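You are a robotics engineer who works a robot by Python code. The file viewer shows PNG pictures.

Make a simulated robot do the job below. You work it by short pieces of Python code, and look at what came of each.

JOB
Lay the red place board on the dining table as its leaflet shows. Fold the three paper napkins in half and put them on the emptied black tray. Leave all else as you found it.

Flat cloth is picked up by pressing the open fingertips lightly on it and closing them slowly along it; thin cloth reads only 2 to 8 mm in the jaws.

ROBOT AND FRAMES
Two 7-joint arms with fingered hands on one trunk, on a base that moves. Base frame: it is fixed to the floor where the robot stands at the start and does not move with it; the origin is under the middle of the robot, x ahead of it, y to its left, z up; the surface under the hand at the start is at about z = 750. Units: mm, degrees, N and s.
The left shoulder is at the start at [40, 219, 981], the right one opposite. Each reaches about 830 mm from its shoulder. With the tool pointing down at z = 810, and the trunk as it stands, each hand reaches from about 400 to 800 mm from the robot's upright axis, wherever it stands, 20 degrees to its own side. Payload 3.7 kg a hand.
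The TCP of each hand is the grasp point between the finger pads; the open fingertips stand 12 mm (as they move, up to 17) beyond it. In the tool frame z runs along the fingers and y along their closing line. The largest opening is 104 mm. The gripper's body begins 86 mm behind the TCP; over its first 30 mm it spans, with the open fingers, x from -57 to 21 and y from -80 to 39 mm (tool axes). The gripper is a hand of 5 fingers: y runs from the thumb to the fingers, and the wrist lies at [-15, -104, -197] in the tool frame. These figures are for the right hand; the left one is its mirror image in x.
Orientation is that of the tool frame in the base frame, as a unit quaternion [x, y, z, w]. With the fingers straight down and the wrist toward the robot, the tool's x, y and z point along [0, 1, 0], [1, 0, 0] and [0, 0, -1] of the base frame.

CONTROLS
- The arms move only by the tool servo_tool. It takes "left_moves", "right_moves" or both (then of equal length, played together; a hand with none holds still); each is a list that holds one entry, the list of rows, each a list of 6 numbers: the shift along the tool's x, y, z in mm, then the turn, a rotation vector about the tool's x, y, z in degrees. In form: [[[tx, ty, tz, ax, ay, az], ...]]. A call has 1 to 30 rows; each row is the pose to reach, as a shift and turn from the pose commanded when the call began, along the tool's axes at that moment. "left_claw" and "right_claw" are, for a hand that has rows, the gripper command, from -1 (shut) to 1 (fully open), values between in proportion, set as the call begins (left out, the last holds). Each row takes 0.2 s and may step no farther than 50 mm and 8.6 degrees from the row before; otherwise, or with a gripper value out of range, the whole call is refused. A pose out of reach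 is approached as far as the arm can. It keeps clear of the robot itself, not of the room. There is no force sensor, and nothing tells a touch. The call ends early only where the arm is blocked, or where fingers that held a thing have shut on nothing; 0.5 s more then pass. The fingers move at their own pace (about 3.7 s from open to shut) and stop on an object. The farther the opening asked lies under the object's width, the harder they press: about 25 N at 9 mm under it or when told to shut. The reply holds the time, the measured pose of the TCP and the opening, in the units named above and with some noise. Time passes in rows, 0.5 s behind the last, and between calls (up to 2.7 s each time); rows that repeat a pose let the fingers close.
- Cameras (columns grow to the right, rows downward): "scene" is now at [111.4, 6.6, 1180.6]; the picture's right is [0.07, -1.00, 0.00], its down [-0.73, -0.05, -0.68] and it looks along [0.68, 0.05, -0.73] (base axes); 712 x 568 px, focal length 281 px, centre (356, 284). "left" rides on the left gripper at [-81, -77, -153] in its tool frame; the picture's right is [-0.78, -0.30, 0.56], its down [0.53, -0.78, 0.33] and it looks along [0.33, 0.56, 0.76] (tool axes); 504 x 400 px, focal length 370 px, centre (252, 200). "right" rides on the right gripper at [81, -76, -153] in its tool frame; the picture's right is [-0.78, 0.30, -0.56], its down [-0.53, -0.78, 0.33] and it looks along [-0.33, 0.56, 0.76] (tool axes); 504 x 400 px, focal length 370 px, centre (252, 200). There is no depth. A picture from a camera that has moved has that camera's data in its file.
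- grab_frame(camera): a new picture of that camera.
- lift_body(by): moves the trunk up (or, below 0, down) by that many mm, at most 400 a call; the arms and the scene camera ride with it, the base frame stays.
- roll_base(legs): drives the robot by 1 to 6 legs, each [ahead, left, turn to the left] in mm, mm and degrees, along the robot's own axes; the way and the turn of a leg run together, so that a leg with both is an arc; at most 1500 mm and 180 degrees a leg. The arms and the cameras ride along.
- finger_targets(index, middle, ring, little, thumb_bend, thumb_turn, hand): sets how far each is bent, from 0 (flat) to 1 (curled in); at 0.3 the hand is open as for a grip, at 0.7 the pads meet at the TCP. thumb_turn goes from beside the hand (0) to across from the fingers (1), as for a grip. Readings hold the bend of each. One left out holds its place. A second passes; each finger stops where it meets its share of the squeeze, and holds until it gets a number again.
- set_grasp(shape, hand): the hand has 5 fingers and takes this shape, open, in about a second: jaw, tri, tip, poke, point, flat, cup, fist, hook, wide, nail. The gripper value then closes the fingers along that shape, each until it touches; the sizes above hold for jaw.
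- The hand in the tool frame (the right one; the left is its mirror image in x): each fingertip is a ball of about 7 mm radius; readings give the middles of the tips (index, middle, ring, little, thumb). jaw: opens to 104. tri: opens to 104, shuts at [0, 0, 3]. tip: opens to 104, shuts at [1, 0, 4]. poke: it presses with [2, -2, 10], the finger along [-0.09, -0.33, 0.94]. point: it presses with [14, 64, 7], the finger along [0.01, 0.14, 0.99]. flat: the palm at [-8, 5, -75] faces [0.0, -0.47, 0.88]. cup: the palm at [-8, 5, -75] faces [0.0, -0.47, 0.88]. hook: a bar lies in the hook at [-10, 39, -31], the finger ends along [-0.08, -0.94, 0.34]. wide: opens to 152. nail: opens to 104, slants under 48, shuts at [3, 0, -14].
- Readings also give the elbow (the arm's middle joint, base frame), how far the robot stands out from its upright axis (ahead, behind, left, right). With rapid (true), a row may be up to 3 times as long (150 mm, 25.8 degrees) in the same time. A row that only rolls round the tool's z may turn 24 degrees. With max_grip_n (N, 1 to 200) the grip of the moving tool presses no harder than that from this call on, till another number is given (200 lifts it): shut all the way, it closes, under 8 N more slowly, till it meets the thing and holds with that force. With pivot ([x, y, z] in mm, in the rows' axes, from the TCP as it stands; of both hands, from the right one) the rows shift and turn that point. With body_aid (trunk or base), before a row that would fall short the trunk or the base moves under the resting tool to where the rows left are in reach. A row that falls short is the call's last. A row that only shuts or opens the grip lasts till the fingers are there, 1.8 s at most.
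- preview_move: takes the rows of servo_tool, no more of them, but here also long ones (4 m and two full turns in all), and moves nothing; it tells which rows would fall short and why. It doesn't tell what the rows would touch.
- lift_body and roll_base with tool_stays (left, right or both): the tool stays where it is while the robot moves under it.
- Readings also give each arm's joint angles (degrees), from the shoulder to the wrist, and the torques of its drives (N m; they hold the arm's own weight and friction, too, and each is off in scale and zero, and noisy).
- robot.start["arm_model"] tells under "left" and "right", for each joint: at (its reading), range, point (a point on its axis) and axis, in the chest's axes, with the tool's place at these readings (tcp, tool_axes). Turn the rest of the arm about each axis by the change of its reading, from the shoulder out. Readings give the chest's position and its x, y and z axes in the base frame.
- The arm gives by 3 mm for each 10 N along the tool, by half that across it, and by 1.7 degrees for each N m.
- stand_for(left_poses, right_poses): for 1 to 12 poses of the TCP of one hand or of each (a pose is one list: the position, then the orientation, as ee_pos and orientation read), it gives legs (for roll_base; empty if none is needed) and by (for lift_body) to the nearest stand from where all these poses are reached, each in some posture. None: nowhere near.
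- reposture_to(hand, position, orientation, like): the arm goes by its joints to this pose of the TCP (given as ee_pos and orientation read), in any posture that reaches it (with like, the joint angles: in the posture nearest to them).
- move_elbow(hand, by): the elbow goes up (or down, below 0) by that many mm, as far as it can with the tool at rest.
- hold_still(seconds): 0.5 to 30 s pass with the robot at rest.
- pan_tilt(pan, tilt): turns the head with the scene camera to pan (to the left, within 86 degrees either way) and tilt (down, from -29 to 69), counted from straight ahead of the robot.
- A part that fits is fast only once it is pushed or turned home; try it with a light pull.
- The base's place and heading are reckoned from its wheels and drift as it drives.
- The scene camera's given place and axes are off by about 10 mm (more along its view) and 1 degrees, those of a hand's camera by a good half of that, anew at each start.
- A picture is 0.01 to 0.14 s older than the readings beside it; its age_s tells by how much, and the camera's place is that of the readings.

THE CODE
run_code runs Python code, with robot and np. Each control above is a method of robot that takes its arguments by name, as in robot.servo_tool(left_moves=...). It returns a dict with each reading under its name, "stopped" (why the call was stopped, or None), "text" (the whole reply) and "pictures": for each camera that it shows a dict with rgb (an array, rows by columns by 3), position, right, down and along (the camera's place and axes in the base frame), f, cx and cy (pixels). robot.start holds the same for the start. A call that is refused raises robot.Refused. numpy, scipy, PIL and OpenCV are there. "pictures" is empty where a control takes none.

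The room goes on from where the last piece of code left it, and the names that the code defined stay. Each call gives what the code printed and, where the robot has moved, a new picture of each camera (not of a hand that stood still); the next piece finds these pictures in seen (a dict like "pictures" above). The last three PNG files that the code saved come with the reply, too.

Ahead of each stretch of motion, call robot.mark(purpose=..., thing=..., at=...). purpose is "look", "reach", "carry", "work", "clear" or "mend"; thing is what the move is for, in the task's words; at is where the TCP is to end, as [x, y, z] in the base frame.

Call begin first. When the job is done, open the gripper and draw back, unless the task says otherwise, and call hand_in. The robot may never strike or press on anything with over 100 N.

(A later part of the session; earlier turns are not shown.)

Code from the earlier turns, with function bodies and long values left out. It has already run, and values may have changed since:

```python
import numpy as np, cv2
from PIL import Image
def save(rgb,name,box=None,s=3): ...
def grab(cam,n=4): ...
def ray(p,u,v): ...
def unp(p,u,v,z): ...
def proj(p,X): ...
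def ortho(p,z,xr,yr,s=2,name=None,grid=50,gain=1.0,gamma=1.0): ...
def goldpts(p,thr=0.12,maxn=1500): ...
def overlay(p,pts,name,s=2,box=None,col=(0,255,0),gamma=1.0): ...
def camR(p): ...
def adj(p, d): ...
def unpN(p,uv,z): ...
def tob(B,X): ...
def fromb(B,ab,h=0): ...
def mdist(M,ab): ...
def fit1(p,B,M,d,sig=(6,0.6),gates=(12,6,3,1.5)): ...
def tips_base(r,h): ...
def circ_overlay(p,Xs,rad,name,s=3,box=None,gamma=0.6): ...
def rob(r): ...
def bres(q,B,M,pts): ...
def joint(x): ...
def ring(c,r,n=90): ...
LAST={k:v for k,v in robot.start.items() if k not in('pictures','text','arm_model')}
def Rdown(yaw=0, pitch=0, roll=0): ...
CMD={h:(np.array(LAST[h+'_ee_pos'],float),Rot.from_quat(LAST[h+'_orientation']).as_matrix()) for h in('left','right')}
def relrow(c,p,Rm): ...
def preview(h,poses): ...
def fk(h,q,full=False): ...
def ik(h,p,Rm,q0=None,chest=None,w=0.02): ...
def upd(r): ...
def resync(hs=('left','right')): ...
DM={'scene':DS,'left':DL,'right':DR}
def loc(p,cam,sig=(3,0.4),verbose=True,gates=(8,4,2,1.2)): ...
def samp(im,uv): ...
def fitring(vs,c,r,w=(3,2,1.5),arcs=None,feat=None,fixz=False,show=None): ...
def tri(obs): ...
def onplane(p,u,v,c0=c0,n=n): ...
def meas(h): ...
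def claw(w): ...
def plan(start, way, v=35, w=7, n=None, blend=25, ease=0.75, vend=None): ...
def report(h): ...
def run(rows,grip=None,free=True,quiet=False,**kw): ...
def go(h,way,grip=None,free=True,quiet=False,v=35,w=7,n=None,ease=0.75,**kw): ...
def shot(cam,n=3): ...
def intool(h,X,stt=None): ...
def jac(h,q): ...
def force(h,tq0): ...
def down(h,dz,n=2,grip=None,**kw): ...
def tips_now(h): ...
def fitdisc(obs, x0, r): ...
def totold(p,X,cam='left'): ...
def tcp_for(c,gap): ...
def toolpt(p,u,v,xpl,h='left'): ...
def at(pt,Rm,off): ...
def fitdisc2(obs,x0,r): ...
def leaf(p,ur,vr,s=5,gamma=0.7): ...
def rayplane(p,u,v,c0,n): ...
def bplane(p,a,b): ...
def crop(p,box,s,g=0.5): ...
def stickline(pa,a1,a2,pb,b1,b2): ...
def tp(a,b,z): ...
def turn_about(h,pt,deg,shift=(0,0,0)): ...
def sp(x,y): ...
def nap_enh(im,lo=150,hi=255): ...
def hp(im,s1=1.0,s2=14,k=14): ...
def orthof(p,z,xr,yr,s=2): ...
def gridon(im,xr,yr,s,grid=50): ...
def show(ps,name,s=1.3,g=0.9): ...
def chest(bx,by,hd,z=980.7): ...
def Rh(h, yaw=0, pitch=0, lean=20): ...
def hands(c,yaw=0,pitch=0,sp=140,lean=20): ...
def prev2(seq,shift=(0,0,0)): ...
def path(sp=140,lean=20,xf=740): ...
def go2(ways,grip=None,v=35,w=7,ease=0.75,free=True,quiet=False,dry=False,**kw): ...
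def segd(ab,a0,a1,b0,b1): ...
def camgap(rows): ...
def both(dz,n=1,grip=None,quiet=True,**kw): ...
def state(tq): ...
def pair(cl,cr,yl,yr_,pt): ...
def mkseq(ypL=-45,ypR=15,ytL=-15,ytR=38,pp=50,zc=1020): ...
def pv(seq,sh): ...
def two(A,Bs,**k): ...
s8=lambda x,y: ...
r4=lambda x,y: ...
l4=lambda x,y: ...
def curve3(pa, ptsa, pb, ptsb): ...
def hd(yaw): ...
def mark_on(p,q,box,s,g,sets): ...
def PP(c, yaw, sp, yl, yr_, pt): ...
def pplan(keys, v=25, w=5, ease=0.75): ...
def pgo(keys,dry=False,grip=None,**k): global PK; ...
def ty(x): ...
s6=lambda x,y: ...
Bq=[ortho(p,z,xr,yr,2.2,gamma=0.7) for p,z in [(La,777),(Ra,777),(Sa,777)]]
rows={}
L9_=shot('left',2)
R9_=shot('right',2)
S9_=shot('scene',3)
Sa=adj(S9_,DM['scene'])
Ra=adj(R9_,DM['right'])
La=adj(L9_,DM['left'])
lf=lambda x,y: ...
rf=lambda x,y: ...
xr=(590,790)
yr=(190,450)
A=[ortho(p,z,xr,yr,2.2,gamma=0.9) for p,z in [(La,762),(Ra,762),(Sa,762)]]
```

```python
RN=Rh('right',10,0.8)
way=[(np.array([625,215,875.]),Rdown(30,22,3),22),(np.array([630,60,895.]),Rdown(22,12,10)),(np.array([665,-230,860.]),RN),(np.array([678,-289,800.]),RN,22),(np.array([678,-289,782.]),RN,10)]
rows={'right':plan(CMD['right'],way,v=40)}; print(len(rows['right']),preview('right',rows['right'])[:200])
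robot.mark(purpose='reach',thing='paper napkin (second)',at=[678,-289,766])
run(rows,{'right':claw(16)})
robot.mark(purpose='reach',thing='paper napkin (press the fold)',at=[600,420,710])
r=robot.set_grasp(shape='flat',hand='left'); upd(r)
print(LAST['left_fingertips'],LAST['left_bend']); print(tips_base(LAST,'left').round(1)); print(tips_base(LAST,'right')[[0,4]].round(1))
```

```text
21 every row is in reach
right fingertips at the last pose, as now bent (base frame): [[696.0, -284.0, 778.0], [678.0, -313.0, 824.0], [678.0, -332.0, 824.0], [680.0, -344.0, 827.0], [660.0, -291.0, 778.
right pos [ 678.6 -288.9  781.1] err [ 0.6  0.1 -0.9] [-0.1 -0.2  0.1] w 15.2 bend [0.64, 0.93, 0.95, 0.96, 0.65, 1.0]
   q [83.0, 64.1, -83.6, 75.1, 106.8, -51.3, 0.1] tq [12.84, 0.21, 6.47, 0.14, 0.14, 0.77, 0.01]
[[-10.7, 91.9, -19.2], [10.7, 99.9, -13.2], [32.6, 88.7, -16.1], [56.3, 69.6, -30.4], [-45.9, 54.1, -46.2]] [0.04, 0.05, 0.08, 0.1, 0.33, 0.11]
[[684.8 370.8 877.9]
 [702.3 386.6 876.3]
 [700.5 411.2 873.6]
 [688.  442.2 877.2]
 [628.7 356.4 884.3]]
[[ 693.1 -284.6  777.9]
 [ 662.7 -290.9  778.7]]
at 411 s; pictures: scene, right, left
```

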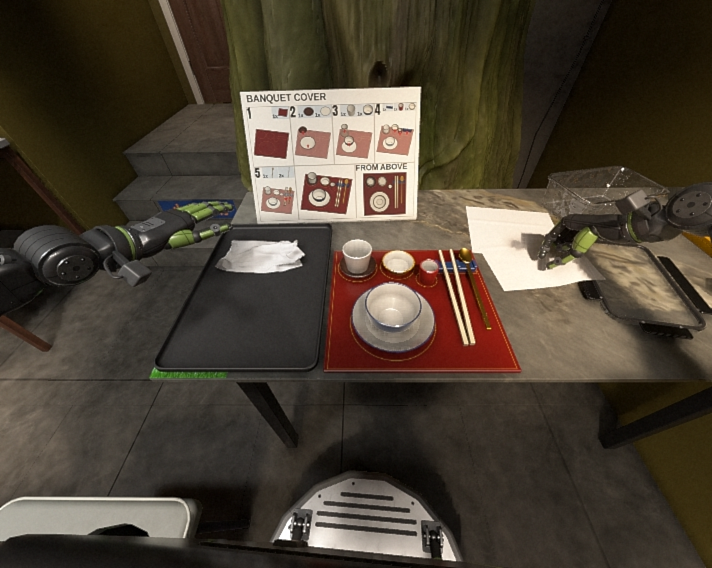

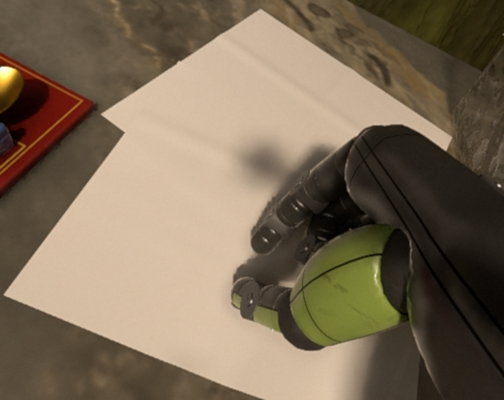

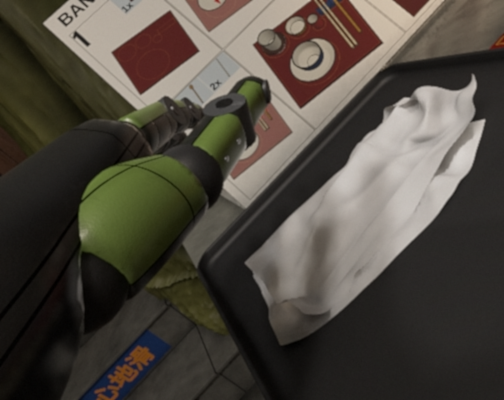

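```python
FT=np.array(LAST['left_fingertips'])[:4]
RF=Rdown(-20,25,0); T=FT@RF.T; print((T-T.mean(0)).round(1),T.mean(0))
def flatpose(x,y,z,R=None):  # x of middle tip, y of the tips' centre, z of the mean tip centre
    R=RF if R is None else R; T=FT@R.T; return np.array([x-T[1,0],y-T[:,1].mean(),z-T[:,2].mean()])
p1=flatpose(720,384,790); p2=flatpose(720,384,763)
rows=plan(CMD['left'],[(p1,RF,22),(p2,RF,9)]); print(len(rows),preview('left',rows))
```

```text
[[ -7.3 -32.4   1.4]
 [  9.2 -15.6  -0.7]
 [  6.    8.9  -2.8]
 [ -7.9  39.1   2.1]] [74.30871453 -3.39480924 54.86658446]
9 every row is in reach
left fingertips at the last pose, as now bent (base frame): [[704.0, 352.0, 765.0], [720.0, 368.0, 763.0], [717.0, 392.0, 761.0], [703.0, 422.0, 765.0], [649.0, 334.0, 773.0]]
at 411 s; pictures: scene
```

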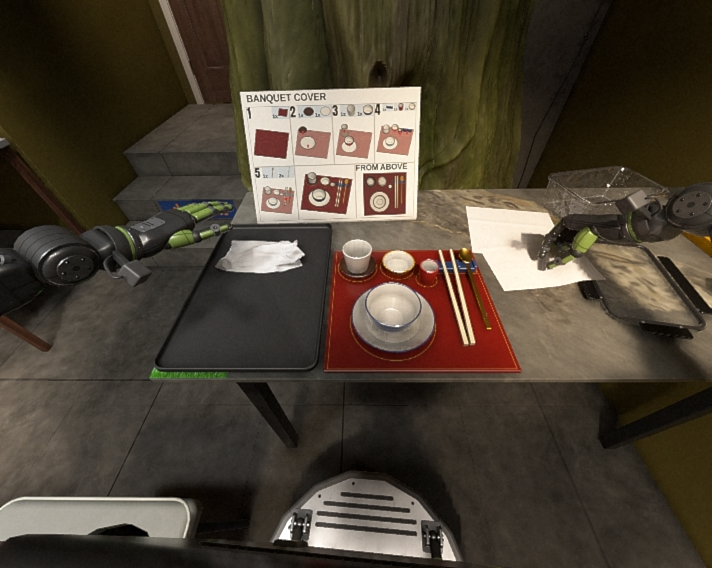

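```python
robot.mark(purpose='work',thing='paper napkin (press the fold)',at=[float(x) for x in p2])
tq=list(LAST['left_joint torques'])
go('left',[(p1,RF,22),(flatpose(720,384,775),RF,9)],free=False,quiet=True); tq=list(LAST['left_joint torques'])
r=down('left',10,2); print(tips_base(LAST,'left').round(1))
```

```text
left pos [636.6 387.4 711. ] err [0.1 0.  0.9] [0.1 0.1 0.2] w 95.9 bend [0.0, 0.0, 0.0, 0.0, 0.71, 0.0]
   q [67.4, 75.9, -89.5, 106.6, 28.3, -15.0, 55.0] tq [10.45, 3.78, 6.93, 0.42, -0.32, 0.81, 0.26]
dF [-0.9  0.1 -0.1] [[-11.9, 96.3, -25.1], [10.8, 105.5, -18.6], [33.0, 96.2, -24.2], [54.3, 76.1, -35.9], [-40.1, 57.2, -47.9]]
[[704.9 350.2 774.3]
 [723.  367.8 772.2]
 [720.3 392.4 773.4]
 [705.7 420.2 775.6]
 [652.9 338.9 778.5]]
at 414 s; pictures: scene, left
```

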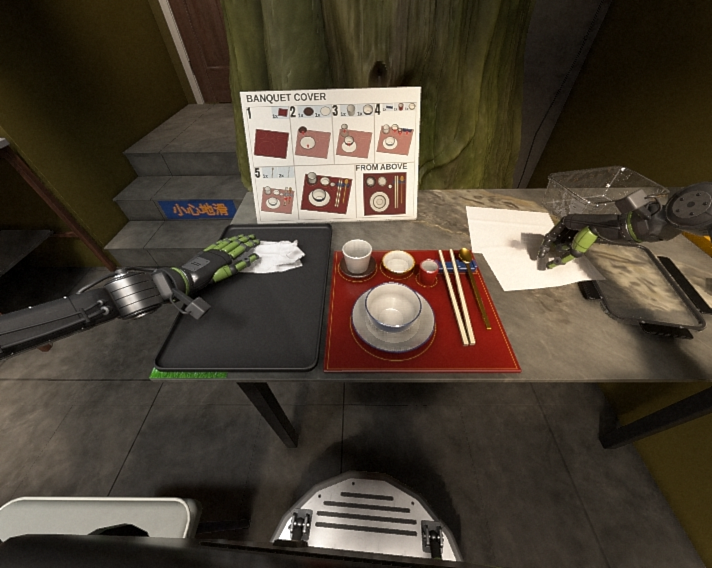

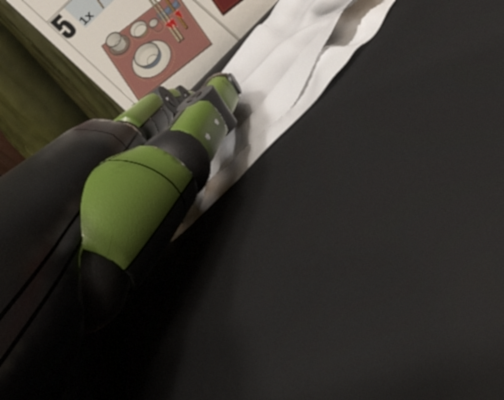

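```python
FT=np.array([[-11.9, 96.3, -25.1], [10.8, 105.5, -18.6], [33.0, 96.2, -24.2], [54.3, 76.1, -35.9]])
RF=Rdown(-20,21,0); T=FT@RF.T; print((T-T.mean(0)).round(1))
tq=list(LAST['left_joint torques'])
go('left',[(flatpose(721,383,762.5),RF,5)],free=False,ease=0.5,w=2)
print(force('left',tq).round(1),tips_base(LAST,'left').round(1),LAST['left_bend'])
```

```text
[[ -8.7 -32.4   0.2]
 [  9.3 -14.8  -2.6]
 [  6.9   9.7  -0.7]
 [ -7.4  37.6   3. ]]
left pos [631.2 389.2 705.4] err [ 0.2 -0.2  0.6] [-0.2 -0.3  0.2] w 95.9 bend [0.0, 0.0, 0.0, 0.0, 0.71, 0.0]
   q [77.8, 75.6, -100.4, 106.6, 36.2, -16.4, 50.0] tq [11.44, 1.8, 6.69, 0.82, -0.21, 0.65, 0.15]
[-2.6  1.3  2.8] [[703.  350.8 763.9]
 [720.9 368.4 761.1]
 [718.4 392.9 762.9]
 [704.  420.8 766.5]
 [651.3 339.4 770.9]] [0.0, 0.0, 0.0, 0.0, 0.71, 0.0]
at 415 s; pictures: scene, left
```

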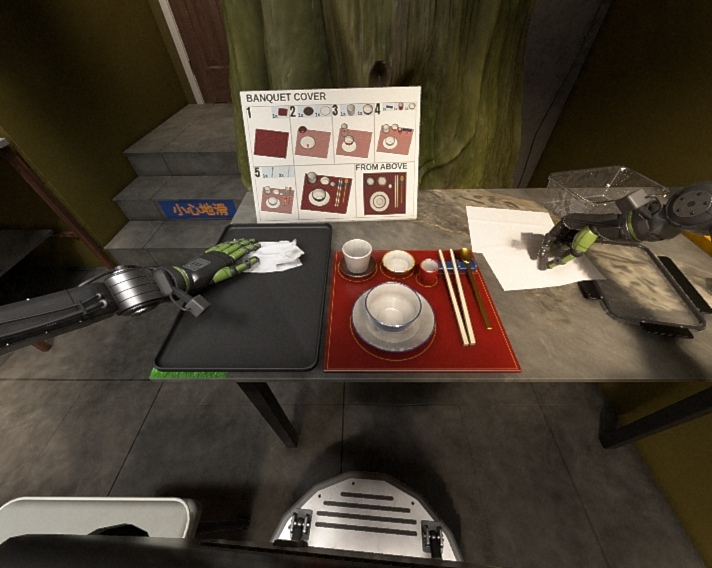

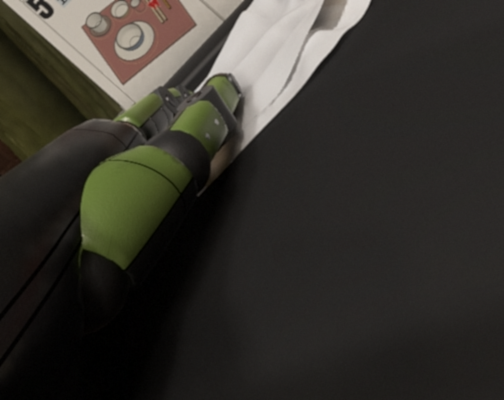

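```python
robot.mark(purpose='work',thing='paper napkin (press the fold)',at=[float(x) for x in flatpose(728,272,763)])
RF2=Rdown(-16,21,0)
go('left',[(flatpose(721,380,790),RF,14),(flatpose(725,300,808,RF2),RF2,28),(flatpose(727,274,800,RF2),RF2,18),(flatpose(727,274,775,RF2),RF2,12),(flatpose(727,274,762.8,RF2),RF2,6)],free=False)
S9_=shot('scene',2); a=crop(S9_,(190,210,350,300),6,1.0)
robot.mark(purpose='work',thing='paper napkin (press the fold)',at=[float(x) for x in flatpose(722,330,763)])
go('left',[(flatpose(727,276,790,RF2),RF2,14),(flatpose(723,330,790,RF2),RF2,20),(flatpose(723,330,762.5,RF2),RF2,8)],free=False)
S9_=shot('scene',3); L9_=shot('left',2); b=crop(S9_,(190,210,350,300),6,1.0)
Image.fromarray(np.vstack([a,b])).save('a.png')
```

```text
left pos [636.2 274.5 705.7] err [ 0.4 -0.3  0.6] [-0.2 -0.   0. ] w 95.9 bend [0.0, 0.0, 0.0, 0.0, 0.71, 0.0]
   q [71.1, 61.2, -92.7, 114.7, 17.0, -40.7, 72.7] tq [12.98, 2.04, 6.62, 1.08, -0.78, 0.42, 0.16]
left pos [632.1 330.1 705.2] err [ 0.3 -0.7  0.4] [-0.3 -0.  -0. ] w 95.9 bend [0.0, 0.0, 0.0, 0.0, 0.71, 0.0]
   q [70.3, 69.1, -91.9, 113.0, 20.9, -31.7, 67.1] tq [12.17, 2.97, 6.66, 0.61, -0.53, 0.39, 0.18]
at 421 s; pictures: scene, left, a.png
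```

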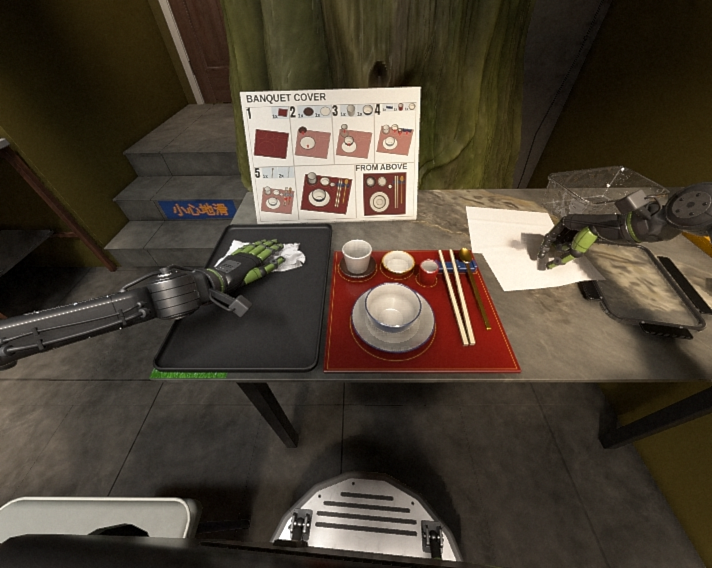

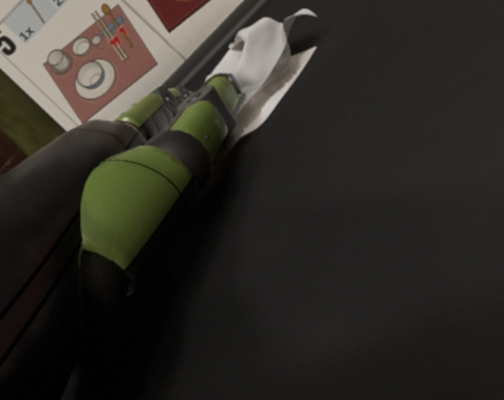

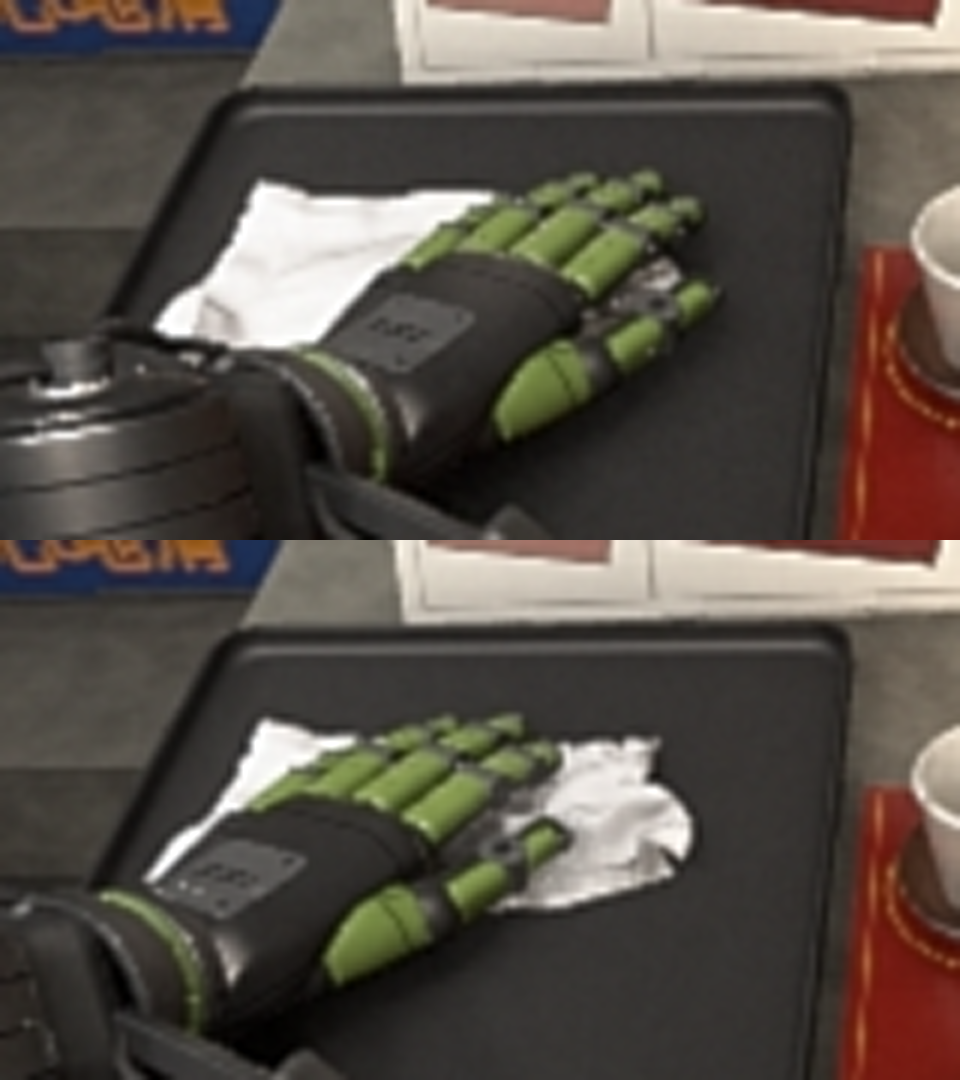

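```python
robot.mark(purpose='carry',thing='paper napkin (to the far end of the tray)',at=[float(x) for x in flatpose(760,316,763,RF2)])
a=crop(L9_,(180,0,360,160),5,0.8)
go('left',[(flatpose(737,324,762.0,RF2),RF2,7)],free=False,ease=0.5)
S9_=shot('scene',3); L9_=shot('left',2); b=crop(L9_,(180,0,360,160),5,0.8)
Image.fromarray(np.hstack([a,b])).save('a.png'); Image.fromarray(crop(S9_,(190,210,350,300),6,1.0)).save('b.png')
```

```text
left pos [645.5 324.2 704.5] err [-0.3 -0.6  0.2] [-0.2 -0.   0.2] w 95.9 bend [0.0, 0.0, 0.0, 0.0, 0.71, 0.0]
   q [73.2, 66.5, -94.7, 110.5, 21.4, -31.6, 67.8] tq [11.81, 2.55, 7.0, 0.73, -0.67, 0.39, 0.23]
at 422 s; pictures: scene, left, a.png, b.png
```

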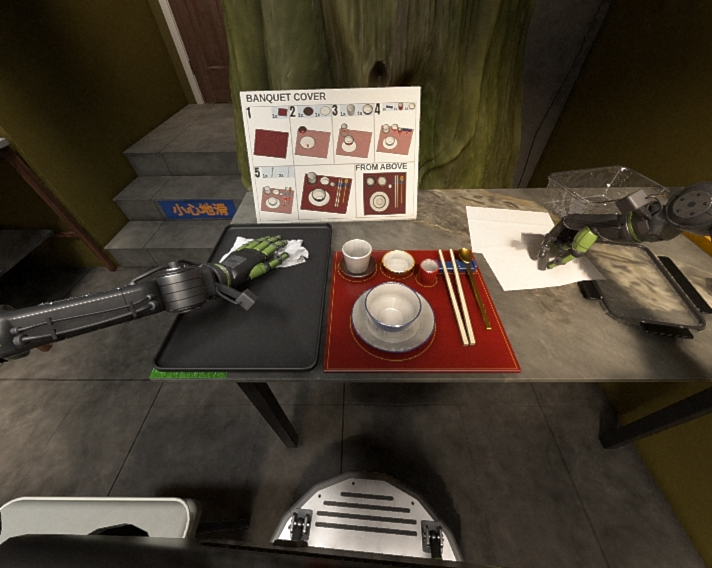

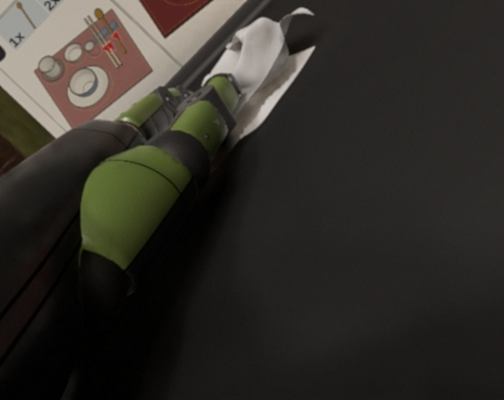

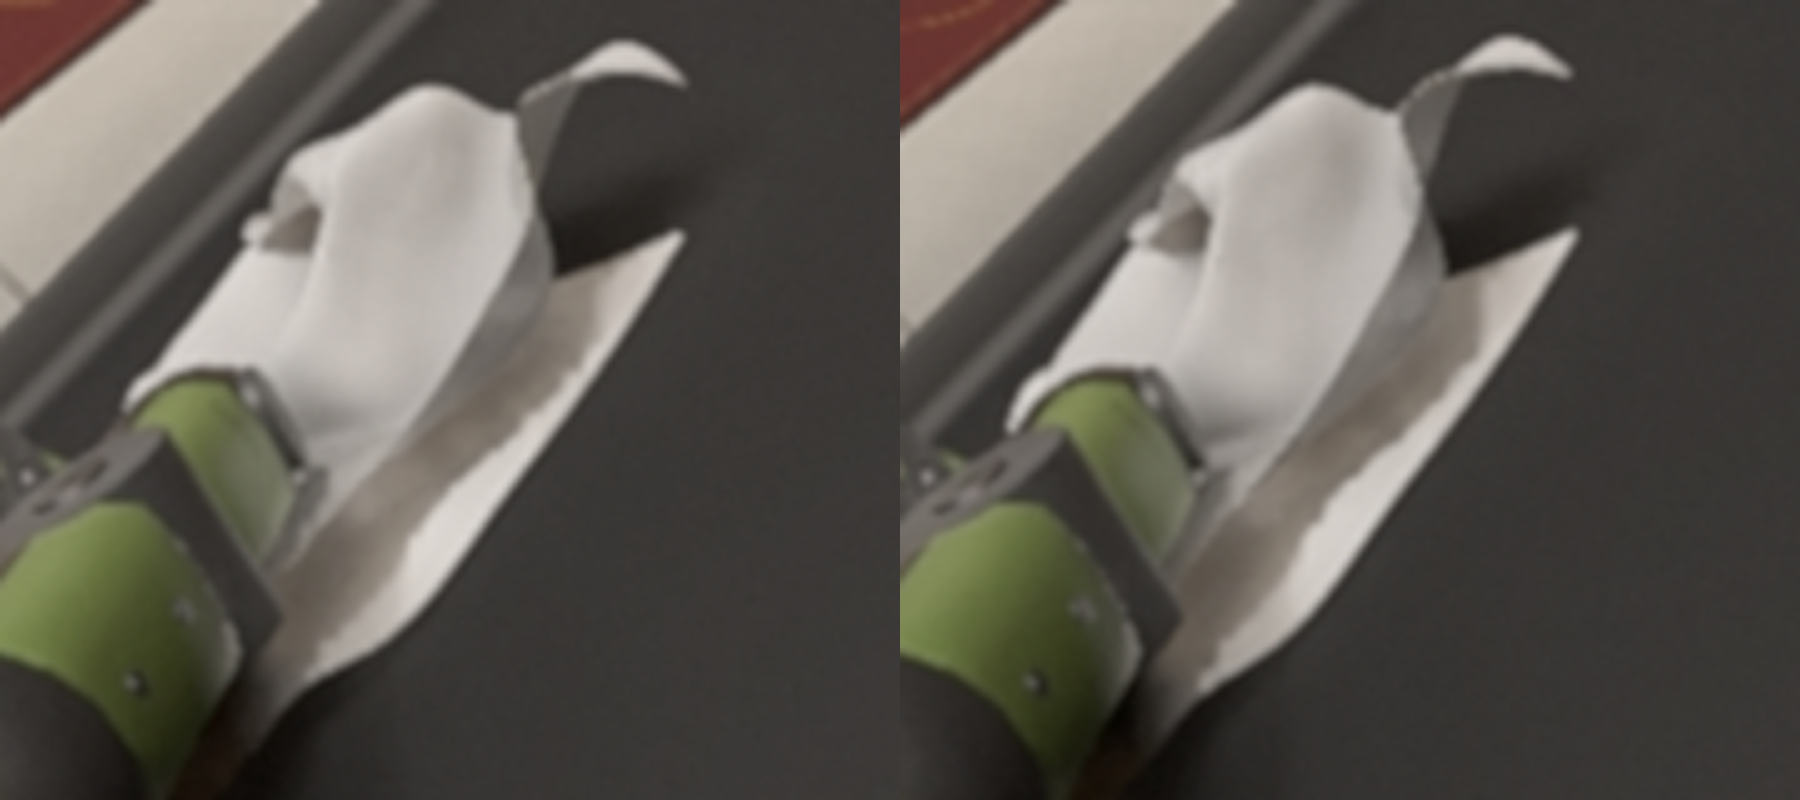

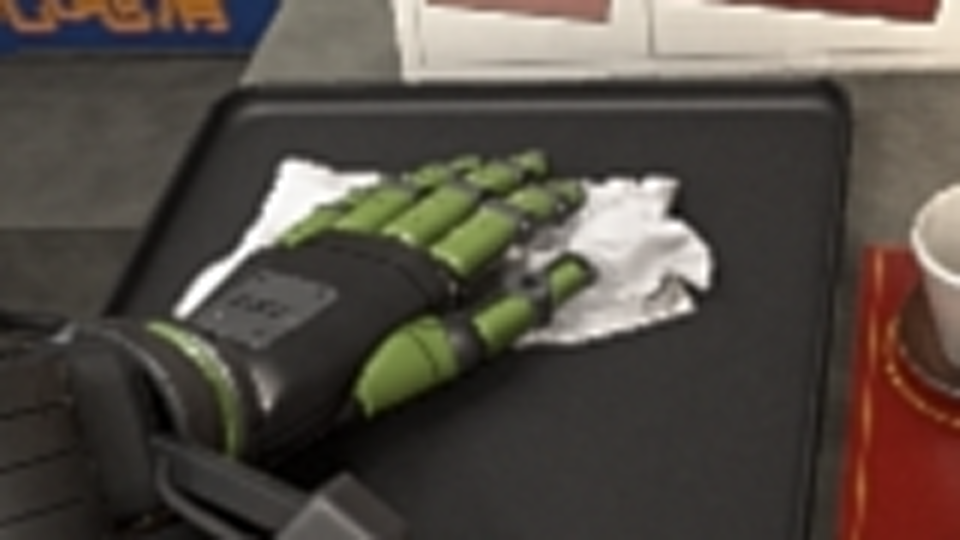

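```python
go('left',[(flatpose(761,316,762.0,RF2),RF2,8)],free=False,ease=0.5,quiet=True)
robot.mark(purpose='clear',thing='paper napkin',at=[520,300,860])
pa=flatpose(758,316,795,RF2)
go('left',[(pa,RF2,12),(np.array([560,330,830.]),Rdown(-24,26,0),30)])
S9_=shot('scene',5); L9_=shot('left',3); R9_=shot('right',6)
Sa=adj(S9_,DM['scene']); La=adj(L9_,DM['left'])
xr=(620,820); yr=(170,450)
Image.fromarray(np.hstack([ortho(p,760,xr,yr,2.6,gamma=1.0) for p in [La,Sa]])).save('c.png')
Rw=loc(R9_,'right',sig=(4,0.4),gates=(10,5,2,1.2)); xr=(570,950); yr=(-430,-130)
Image.fromarray(gridon(hp(orthof(adj(R9_,DM['right']),754,xr,yr,2),1.0,14,18),xr,yr,2)).save('a.png')
```

```text
left pos [560.1 329.9 830.4] err [ 0.1 -0.1  0.4] [-0.2 -0.   0. ] w 95.9 bend [0.0, 0.0, 0.0, 0.0, 0.71, 0.0]
   q [87.5, 87.0, -91.7, 131.2, 49.8, -30.7, 42.9] tq [8.24, 0.02, 6.1, -0.26, -0.42, 0.83, 0.23]
right 232 0.18 [-1.34 -1.06  2.92  0.02 -0.05  0.13]
at 426 s; pictures: scene, left, c.png, a.png
```

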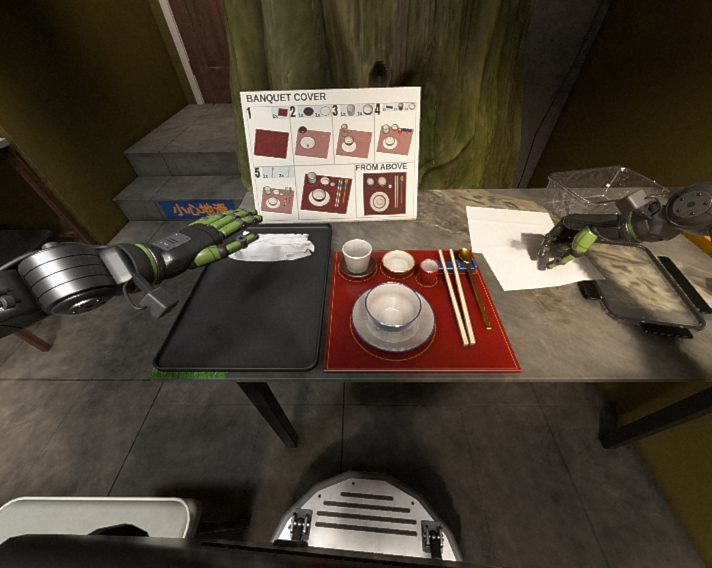

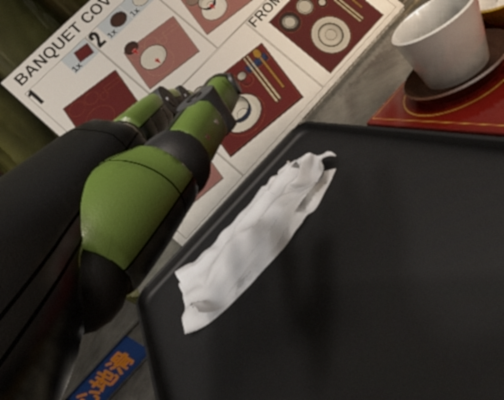

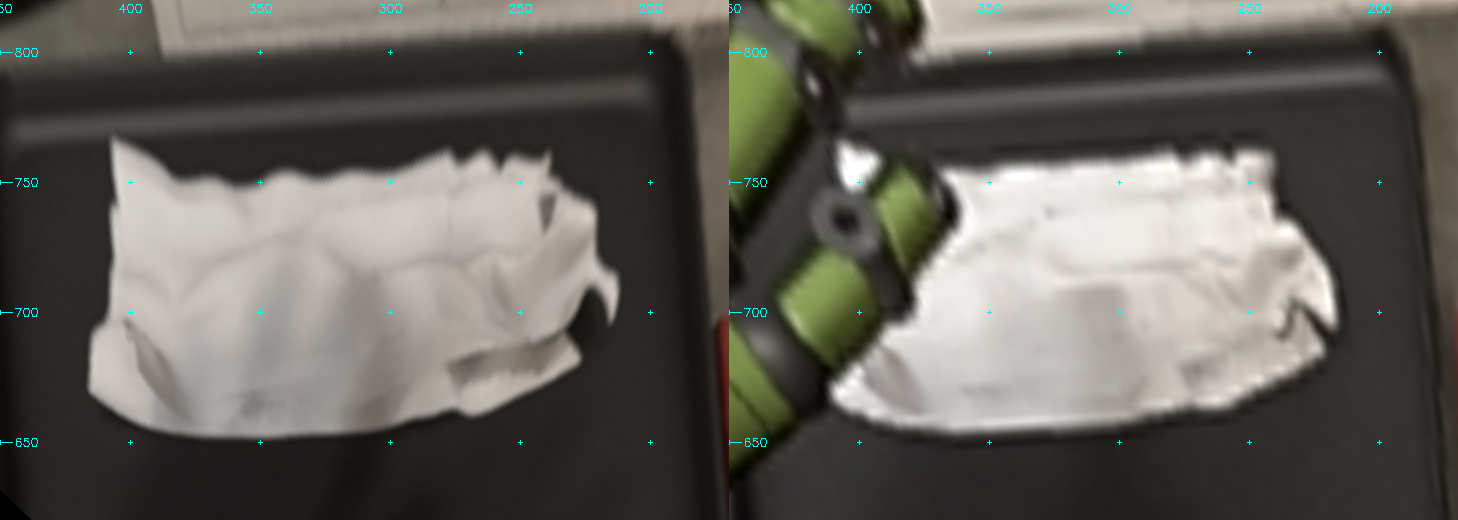

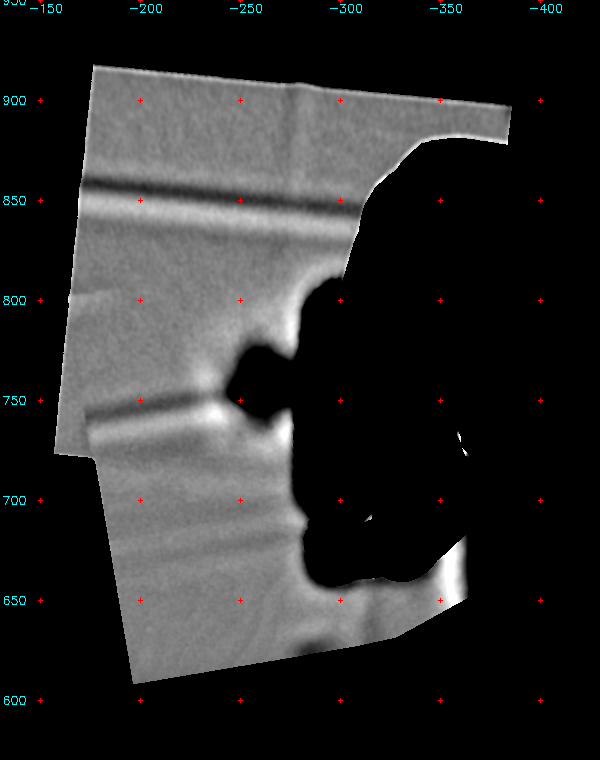

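```python
robot.mark(purpose='reach',thing='paper napkin (second)',at=[678,-289,765])
RN=Rh('right',10,1.5)
go('right',[(np.array([678,-289,768.]),RN,7)],free=False,quiet=True,ease=0.5); tq=list(LAST['right_joint torques'])
def presson(h,tq,step=1.6,nmax=5,Fmin=2.0,first=None):
    for i in range(nmax):
        p0,R0_=CMD[h]; run({h:[(p0+[0,0,-(first if (first and i==0) else step)],R0_)]},free=False,quiet=True)
        F=force(h,tq); e=meas(h)[0]-CMD[h][0]; print(meas(h)[0].round(1),'err',e.round(1),'F',F.round(1),tips_base(LAST,h)[[0,4],2].round(1))
        if F[2]>Fmin and e[2]>0.9 or e[2]>1.9: break
presson('right',tq,first=3.5)
```

```text
[ 678.2 -289.1  766.8] err [ 0.2 -0.1  2.3] F [ 0.8 -0.   2.7] [763.7 764.2]
at 427 s; pictures: scene, right
```

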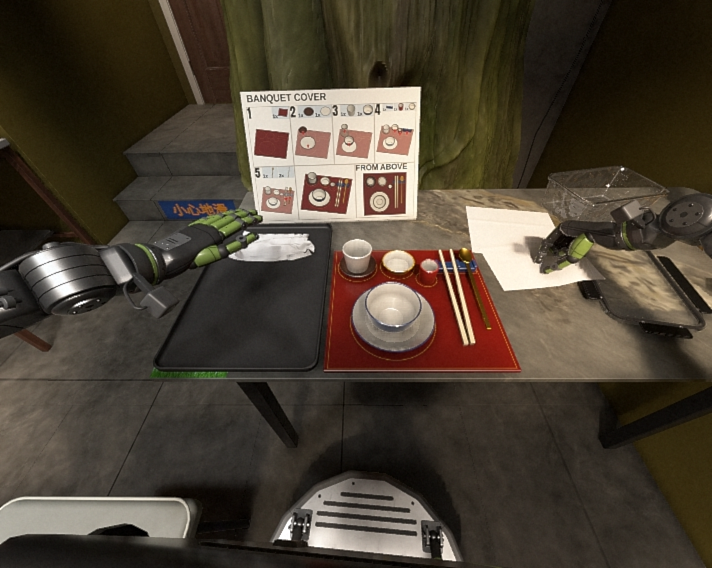

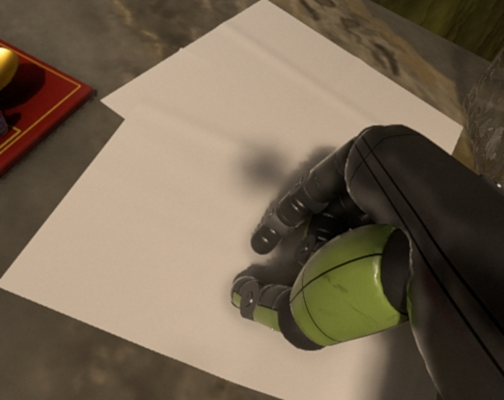

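```python
robot.mark(purpose='work',thing='paper napkin (slide to the table edge)',at=[448,-289,765])
RN2=Rh('right',3.6,1.5)
go('right',[(np.array([610,-281,764.3]),RN2,13)],free=False,w=1.5)
S9_=shot('scene',4); R9_=shot('right',3)
Sa=adj(S9_,DM['scene']); xr=(480,950); yr=(-480,-120)
Image.fromarray(np.hstack([ortho(Sa,754,xr,yr,2,gamma=1.3),gridon(hp(orthof(adj(R9_,DM['right']),754,xr,yr,2),1.0,14,18),xr,yr,2)])).save('a.png')
```

```text
right pos [ 610.8 -280.7  766.7] err [0.8 0.3 2.4] [ 0.2 -0.4  0. ] w 17.2 bend [0.64, 0.93, 0.95, 0.96, 0.63, 1.0]
   q [80.0, 77.7, -85.1, 98.2, 94.3, -42.6, 19.9] tq [7.51, 0.98, 4.85, 0.42, 0.05, -0.03, -0.16]
at 429 s; pictures: scene, right, a.png
```

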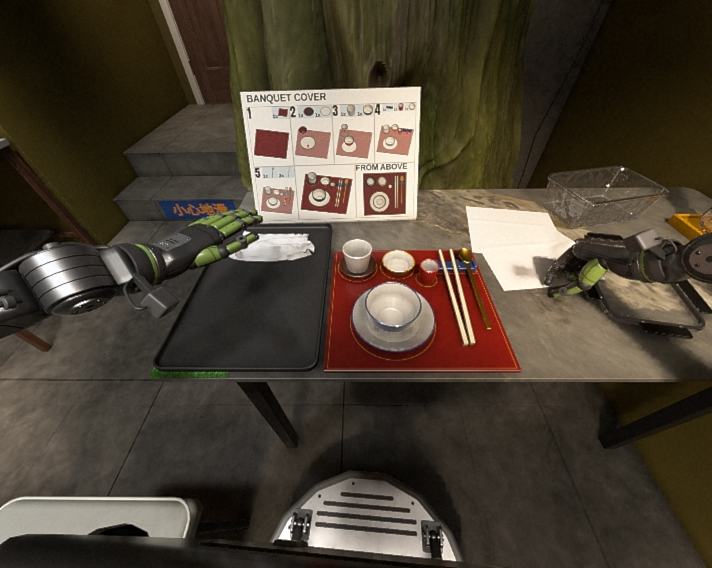

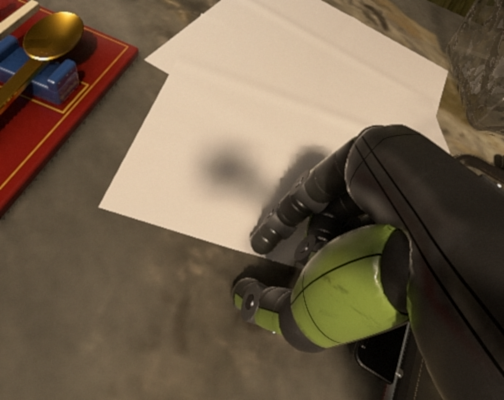

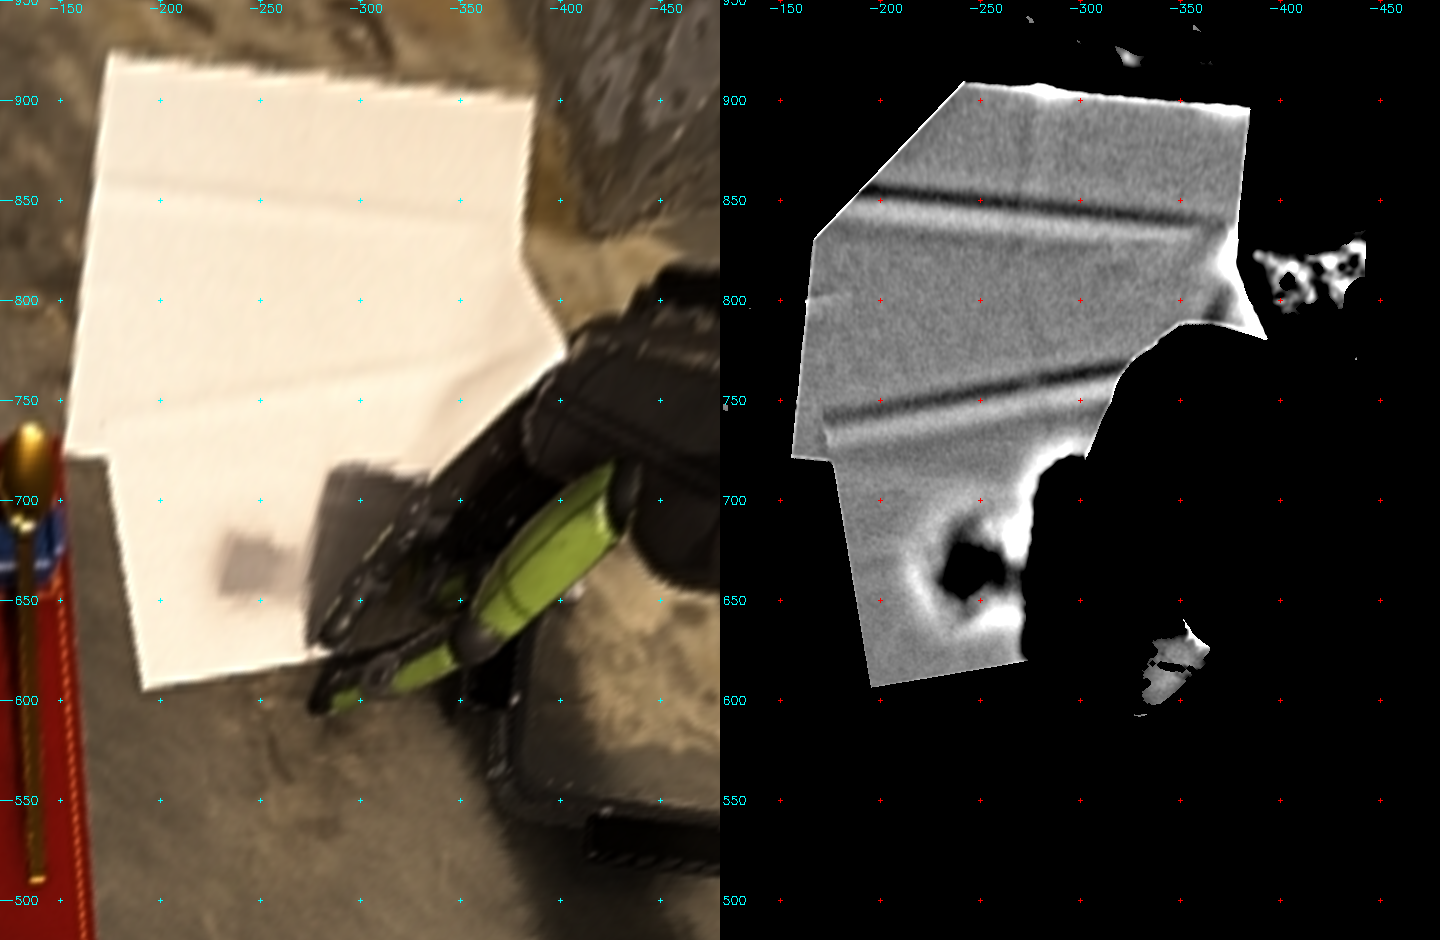

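```python
robot.mark(purpose='mend',thing='paper napkin (second, tips slipped)',at=[675,-289,765])
p0=CMD['right'][0].copy()
go('right',[(p0+[0,0,14],RN2,9),(np.array([675,-289,780.]),RN,22),(np.array([675,-289,770.]),RN,7)],free=False,quiet=True,ease=0.5)
tq=list(LAST['right_joint torques'])
run({'right':[(np.array([675,-289,765.]),RN),(np.array([675,-289,762.3]),RN)]},free=False); print(force('right',tq).round(1),tips_base(LAST,'right')[[0,4]].round(1))
a=shot('right',1)
robot.mark(purpose='work',thing='paper napkin (slide to the table edge)',at=[448,-289,765])
go('right',[(np.array([657,-287,762.3]),Rh('right',8.5,1.5),8)],free=False,ease=0.5); print(force('right',tq).round(1))
b=shot('right',1); show([a,b],'a.png',1.6,0.8)
```

```text
right pos [ 675.2 -288.8  766.5] err [0.2 0.2 4.2] [ 0.4  0.  -0. ] w 18.3 bend [0.64, 0.93, 0.95, 0.96, 0.62, 1.0]
   q [80.8, 64.7, -83.7, 75.8, 107.7, -48.4, -1.0] tq [9.41, -0.21, 4.76, -0.33, -0.06, 0.32, -0.22]
[-0.9 -0.5  4.5] [[ 689.7 -284.5  763.5]
 [ 657.5 -289.4  763. ]]
right pos [ 659.  -286.2  766.3] err [2.  0.8 4. ] [ 0.3 -0.4  0.1] w 14.8 bend [0.64, 0.93, 0.95, 0.96, 0.65, 1.0]
   q [80.6, 68.5, -84.3, 82.5, 104.5, -46.1, 4.2] tq [7.91, 1.67, 4.49, 0.43, -0.16, -0.27, -0.12]
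[2.3 0.6 4.1]
at 433 s; pictures: scene, right, a.png
```

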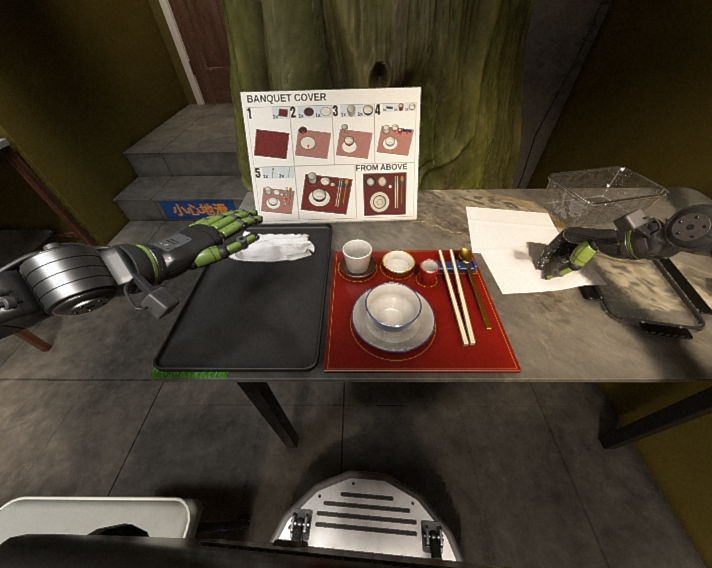

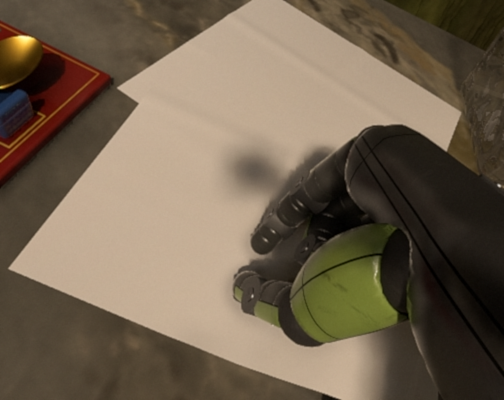

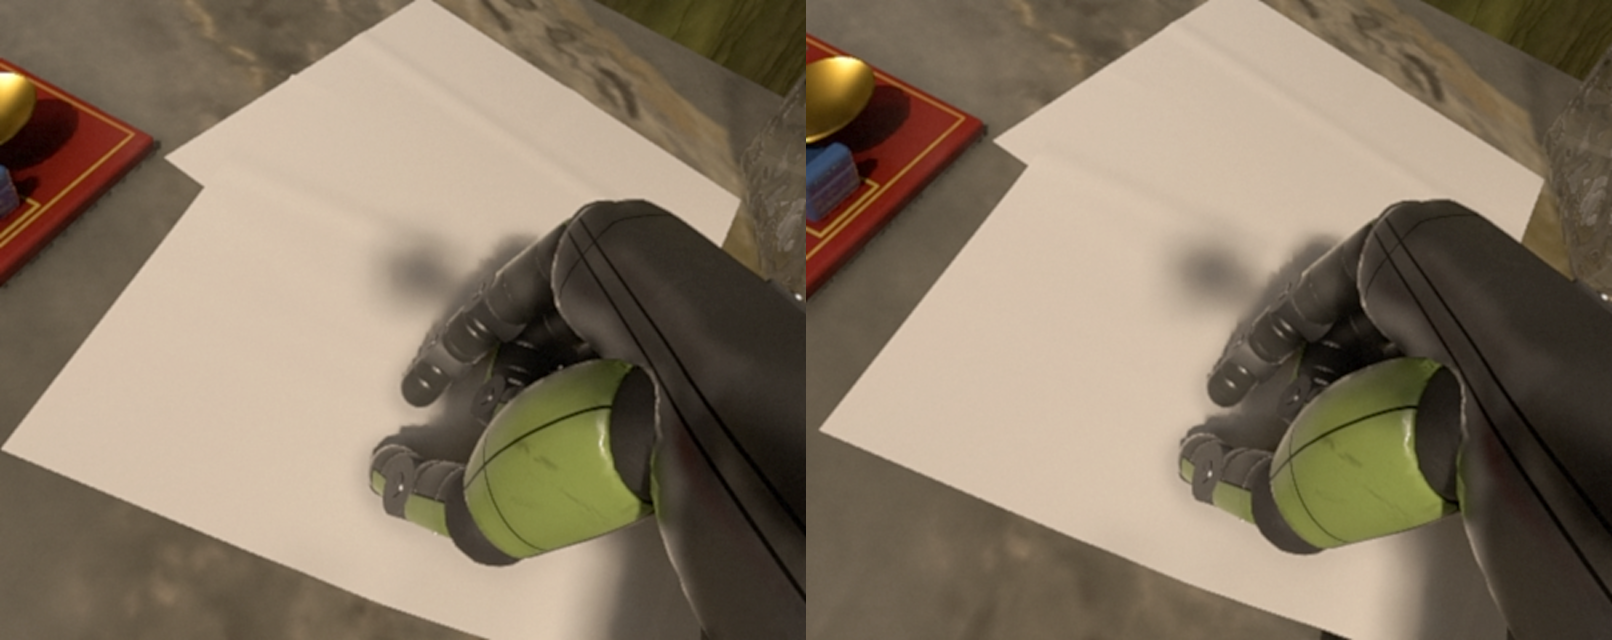

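```python
go('right',[(np.array([654,-287,760.3]),Rh('right',8.3,1.5),4),(np.array([595,-281,761.]),RN2,11)],free=False,w=1.5); print(force('right',tq).round(1))
S9_=shot('scene',4); R9_=shot('right',3)
Sa=adj(S9_,DM['scene']); xr=(480,950); yr=(-480,-120)
Image.fromarray(np.hstack([ortho(Sa,754,xr,yr,2,gamma=1.3),gridon(hp(orthof(adj(R9_,DM['right']),754,xr,yr,2),1.0,14,18),xr,yr,2)])).save('a.png')
```

```text
right pos [ 597.  -280.3  766.3] err [2.  0.7 5.3] [ 0.1 -0.2  0.2] w 18.3 bend [0.64, 0.93, 0.95, 0.96, 0.63, 1.0]
   q [79.6, 79.9, -85.2, 101.0, 93.7, -42.3, 20.6] tq [4.93, 1.15, 3.29, 0.98, 0.02, -0.8, -0.25]
[ 3.  -0.3  7.4]
at 435 s; pictures: scene, right, a.png
```

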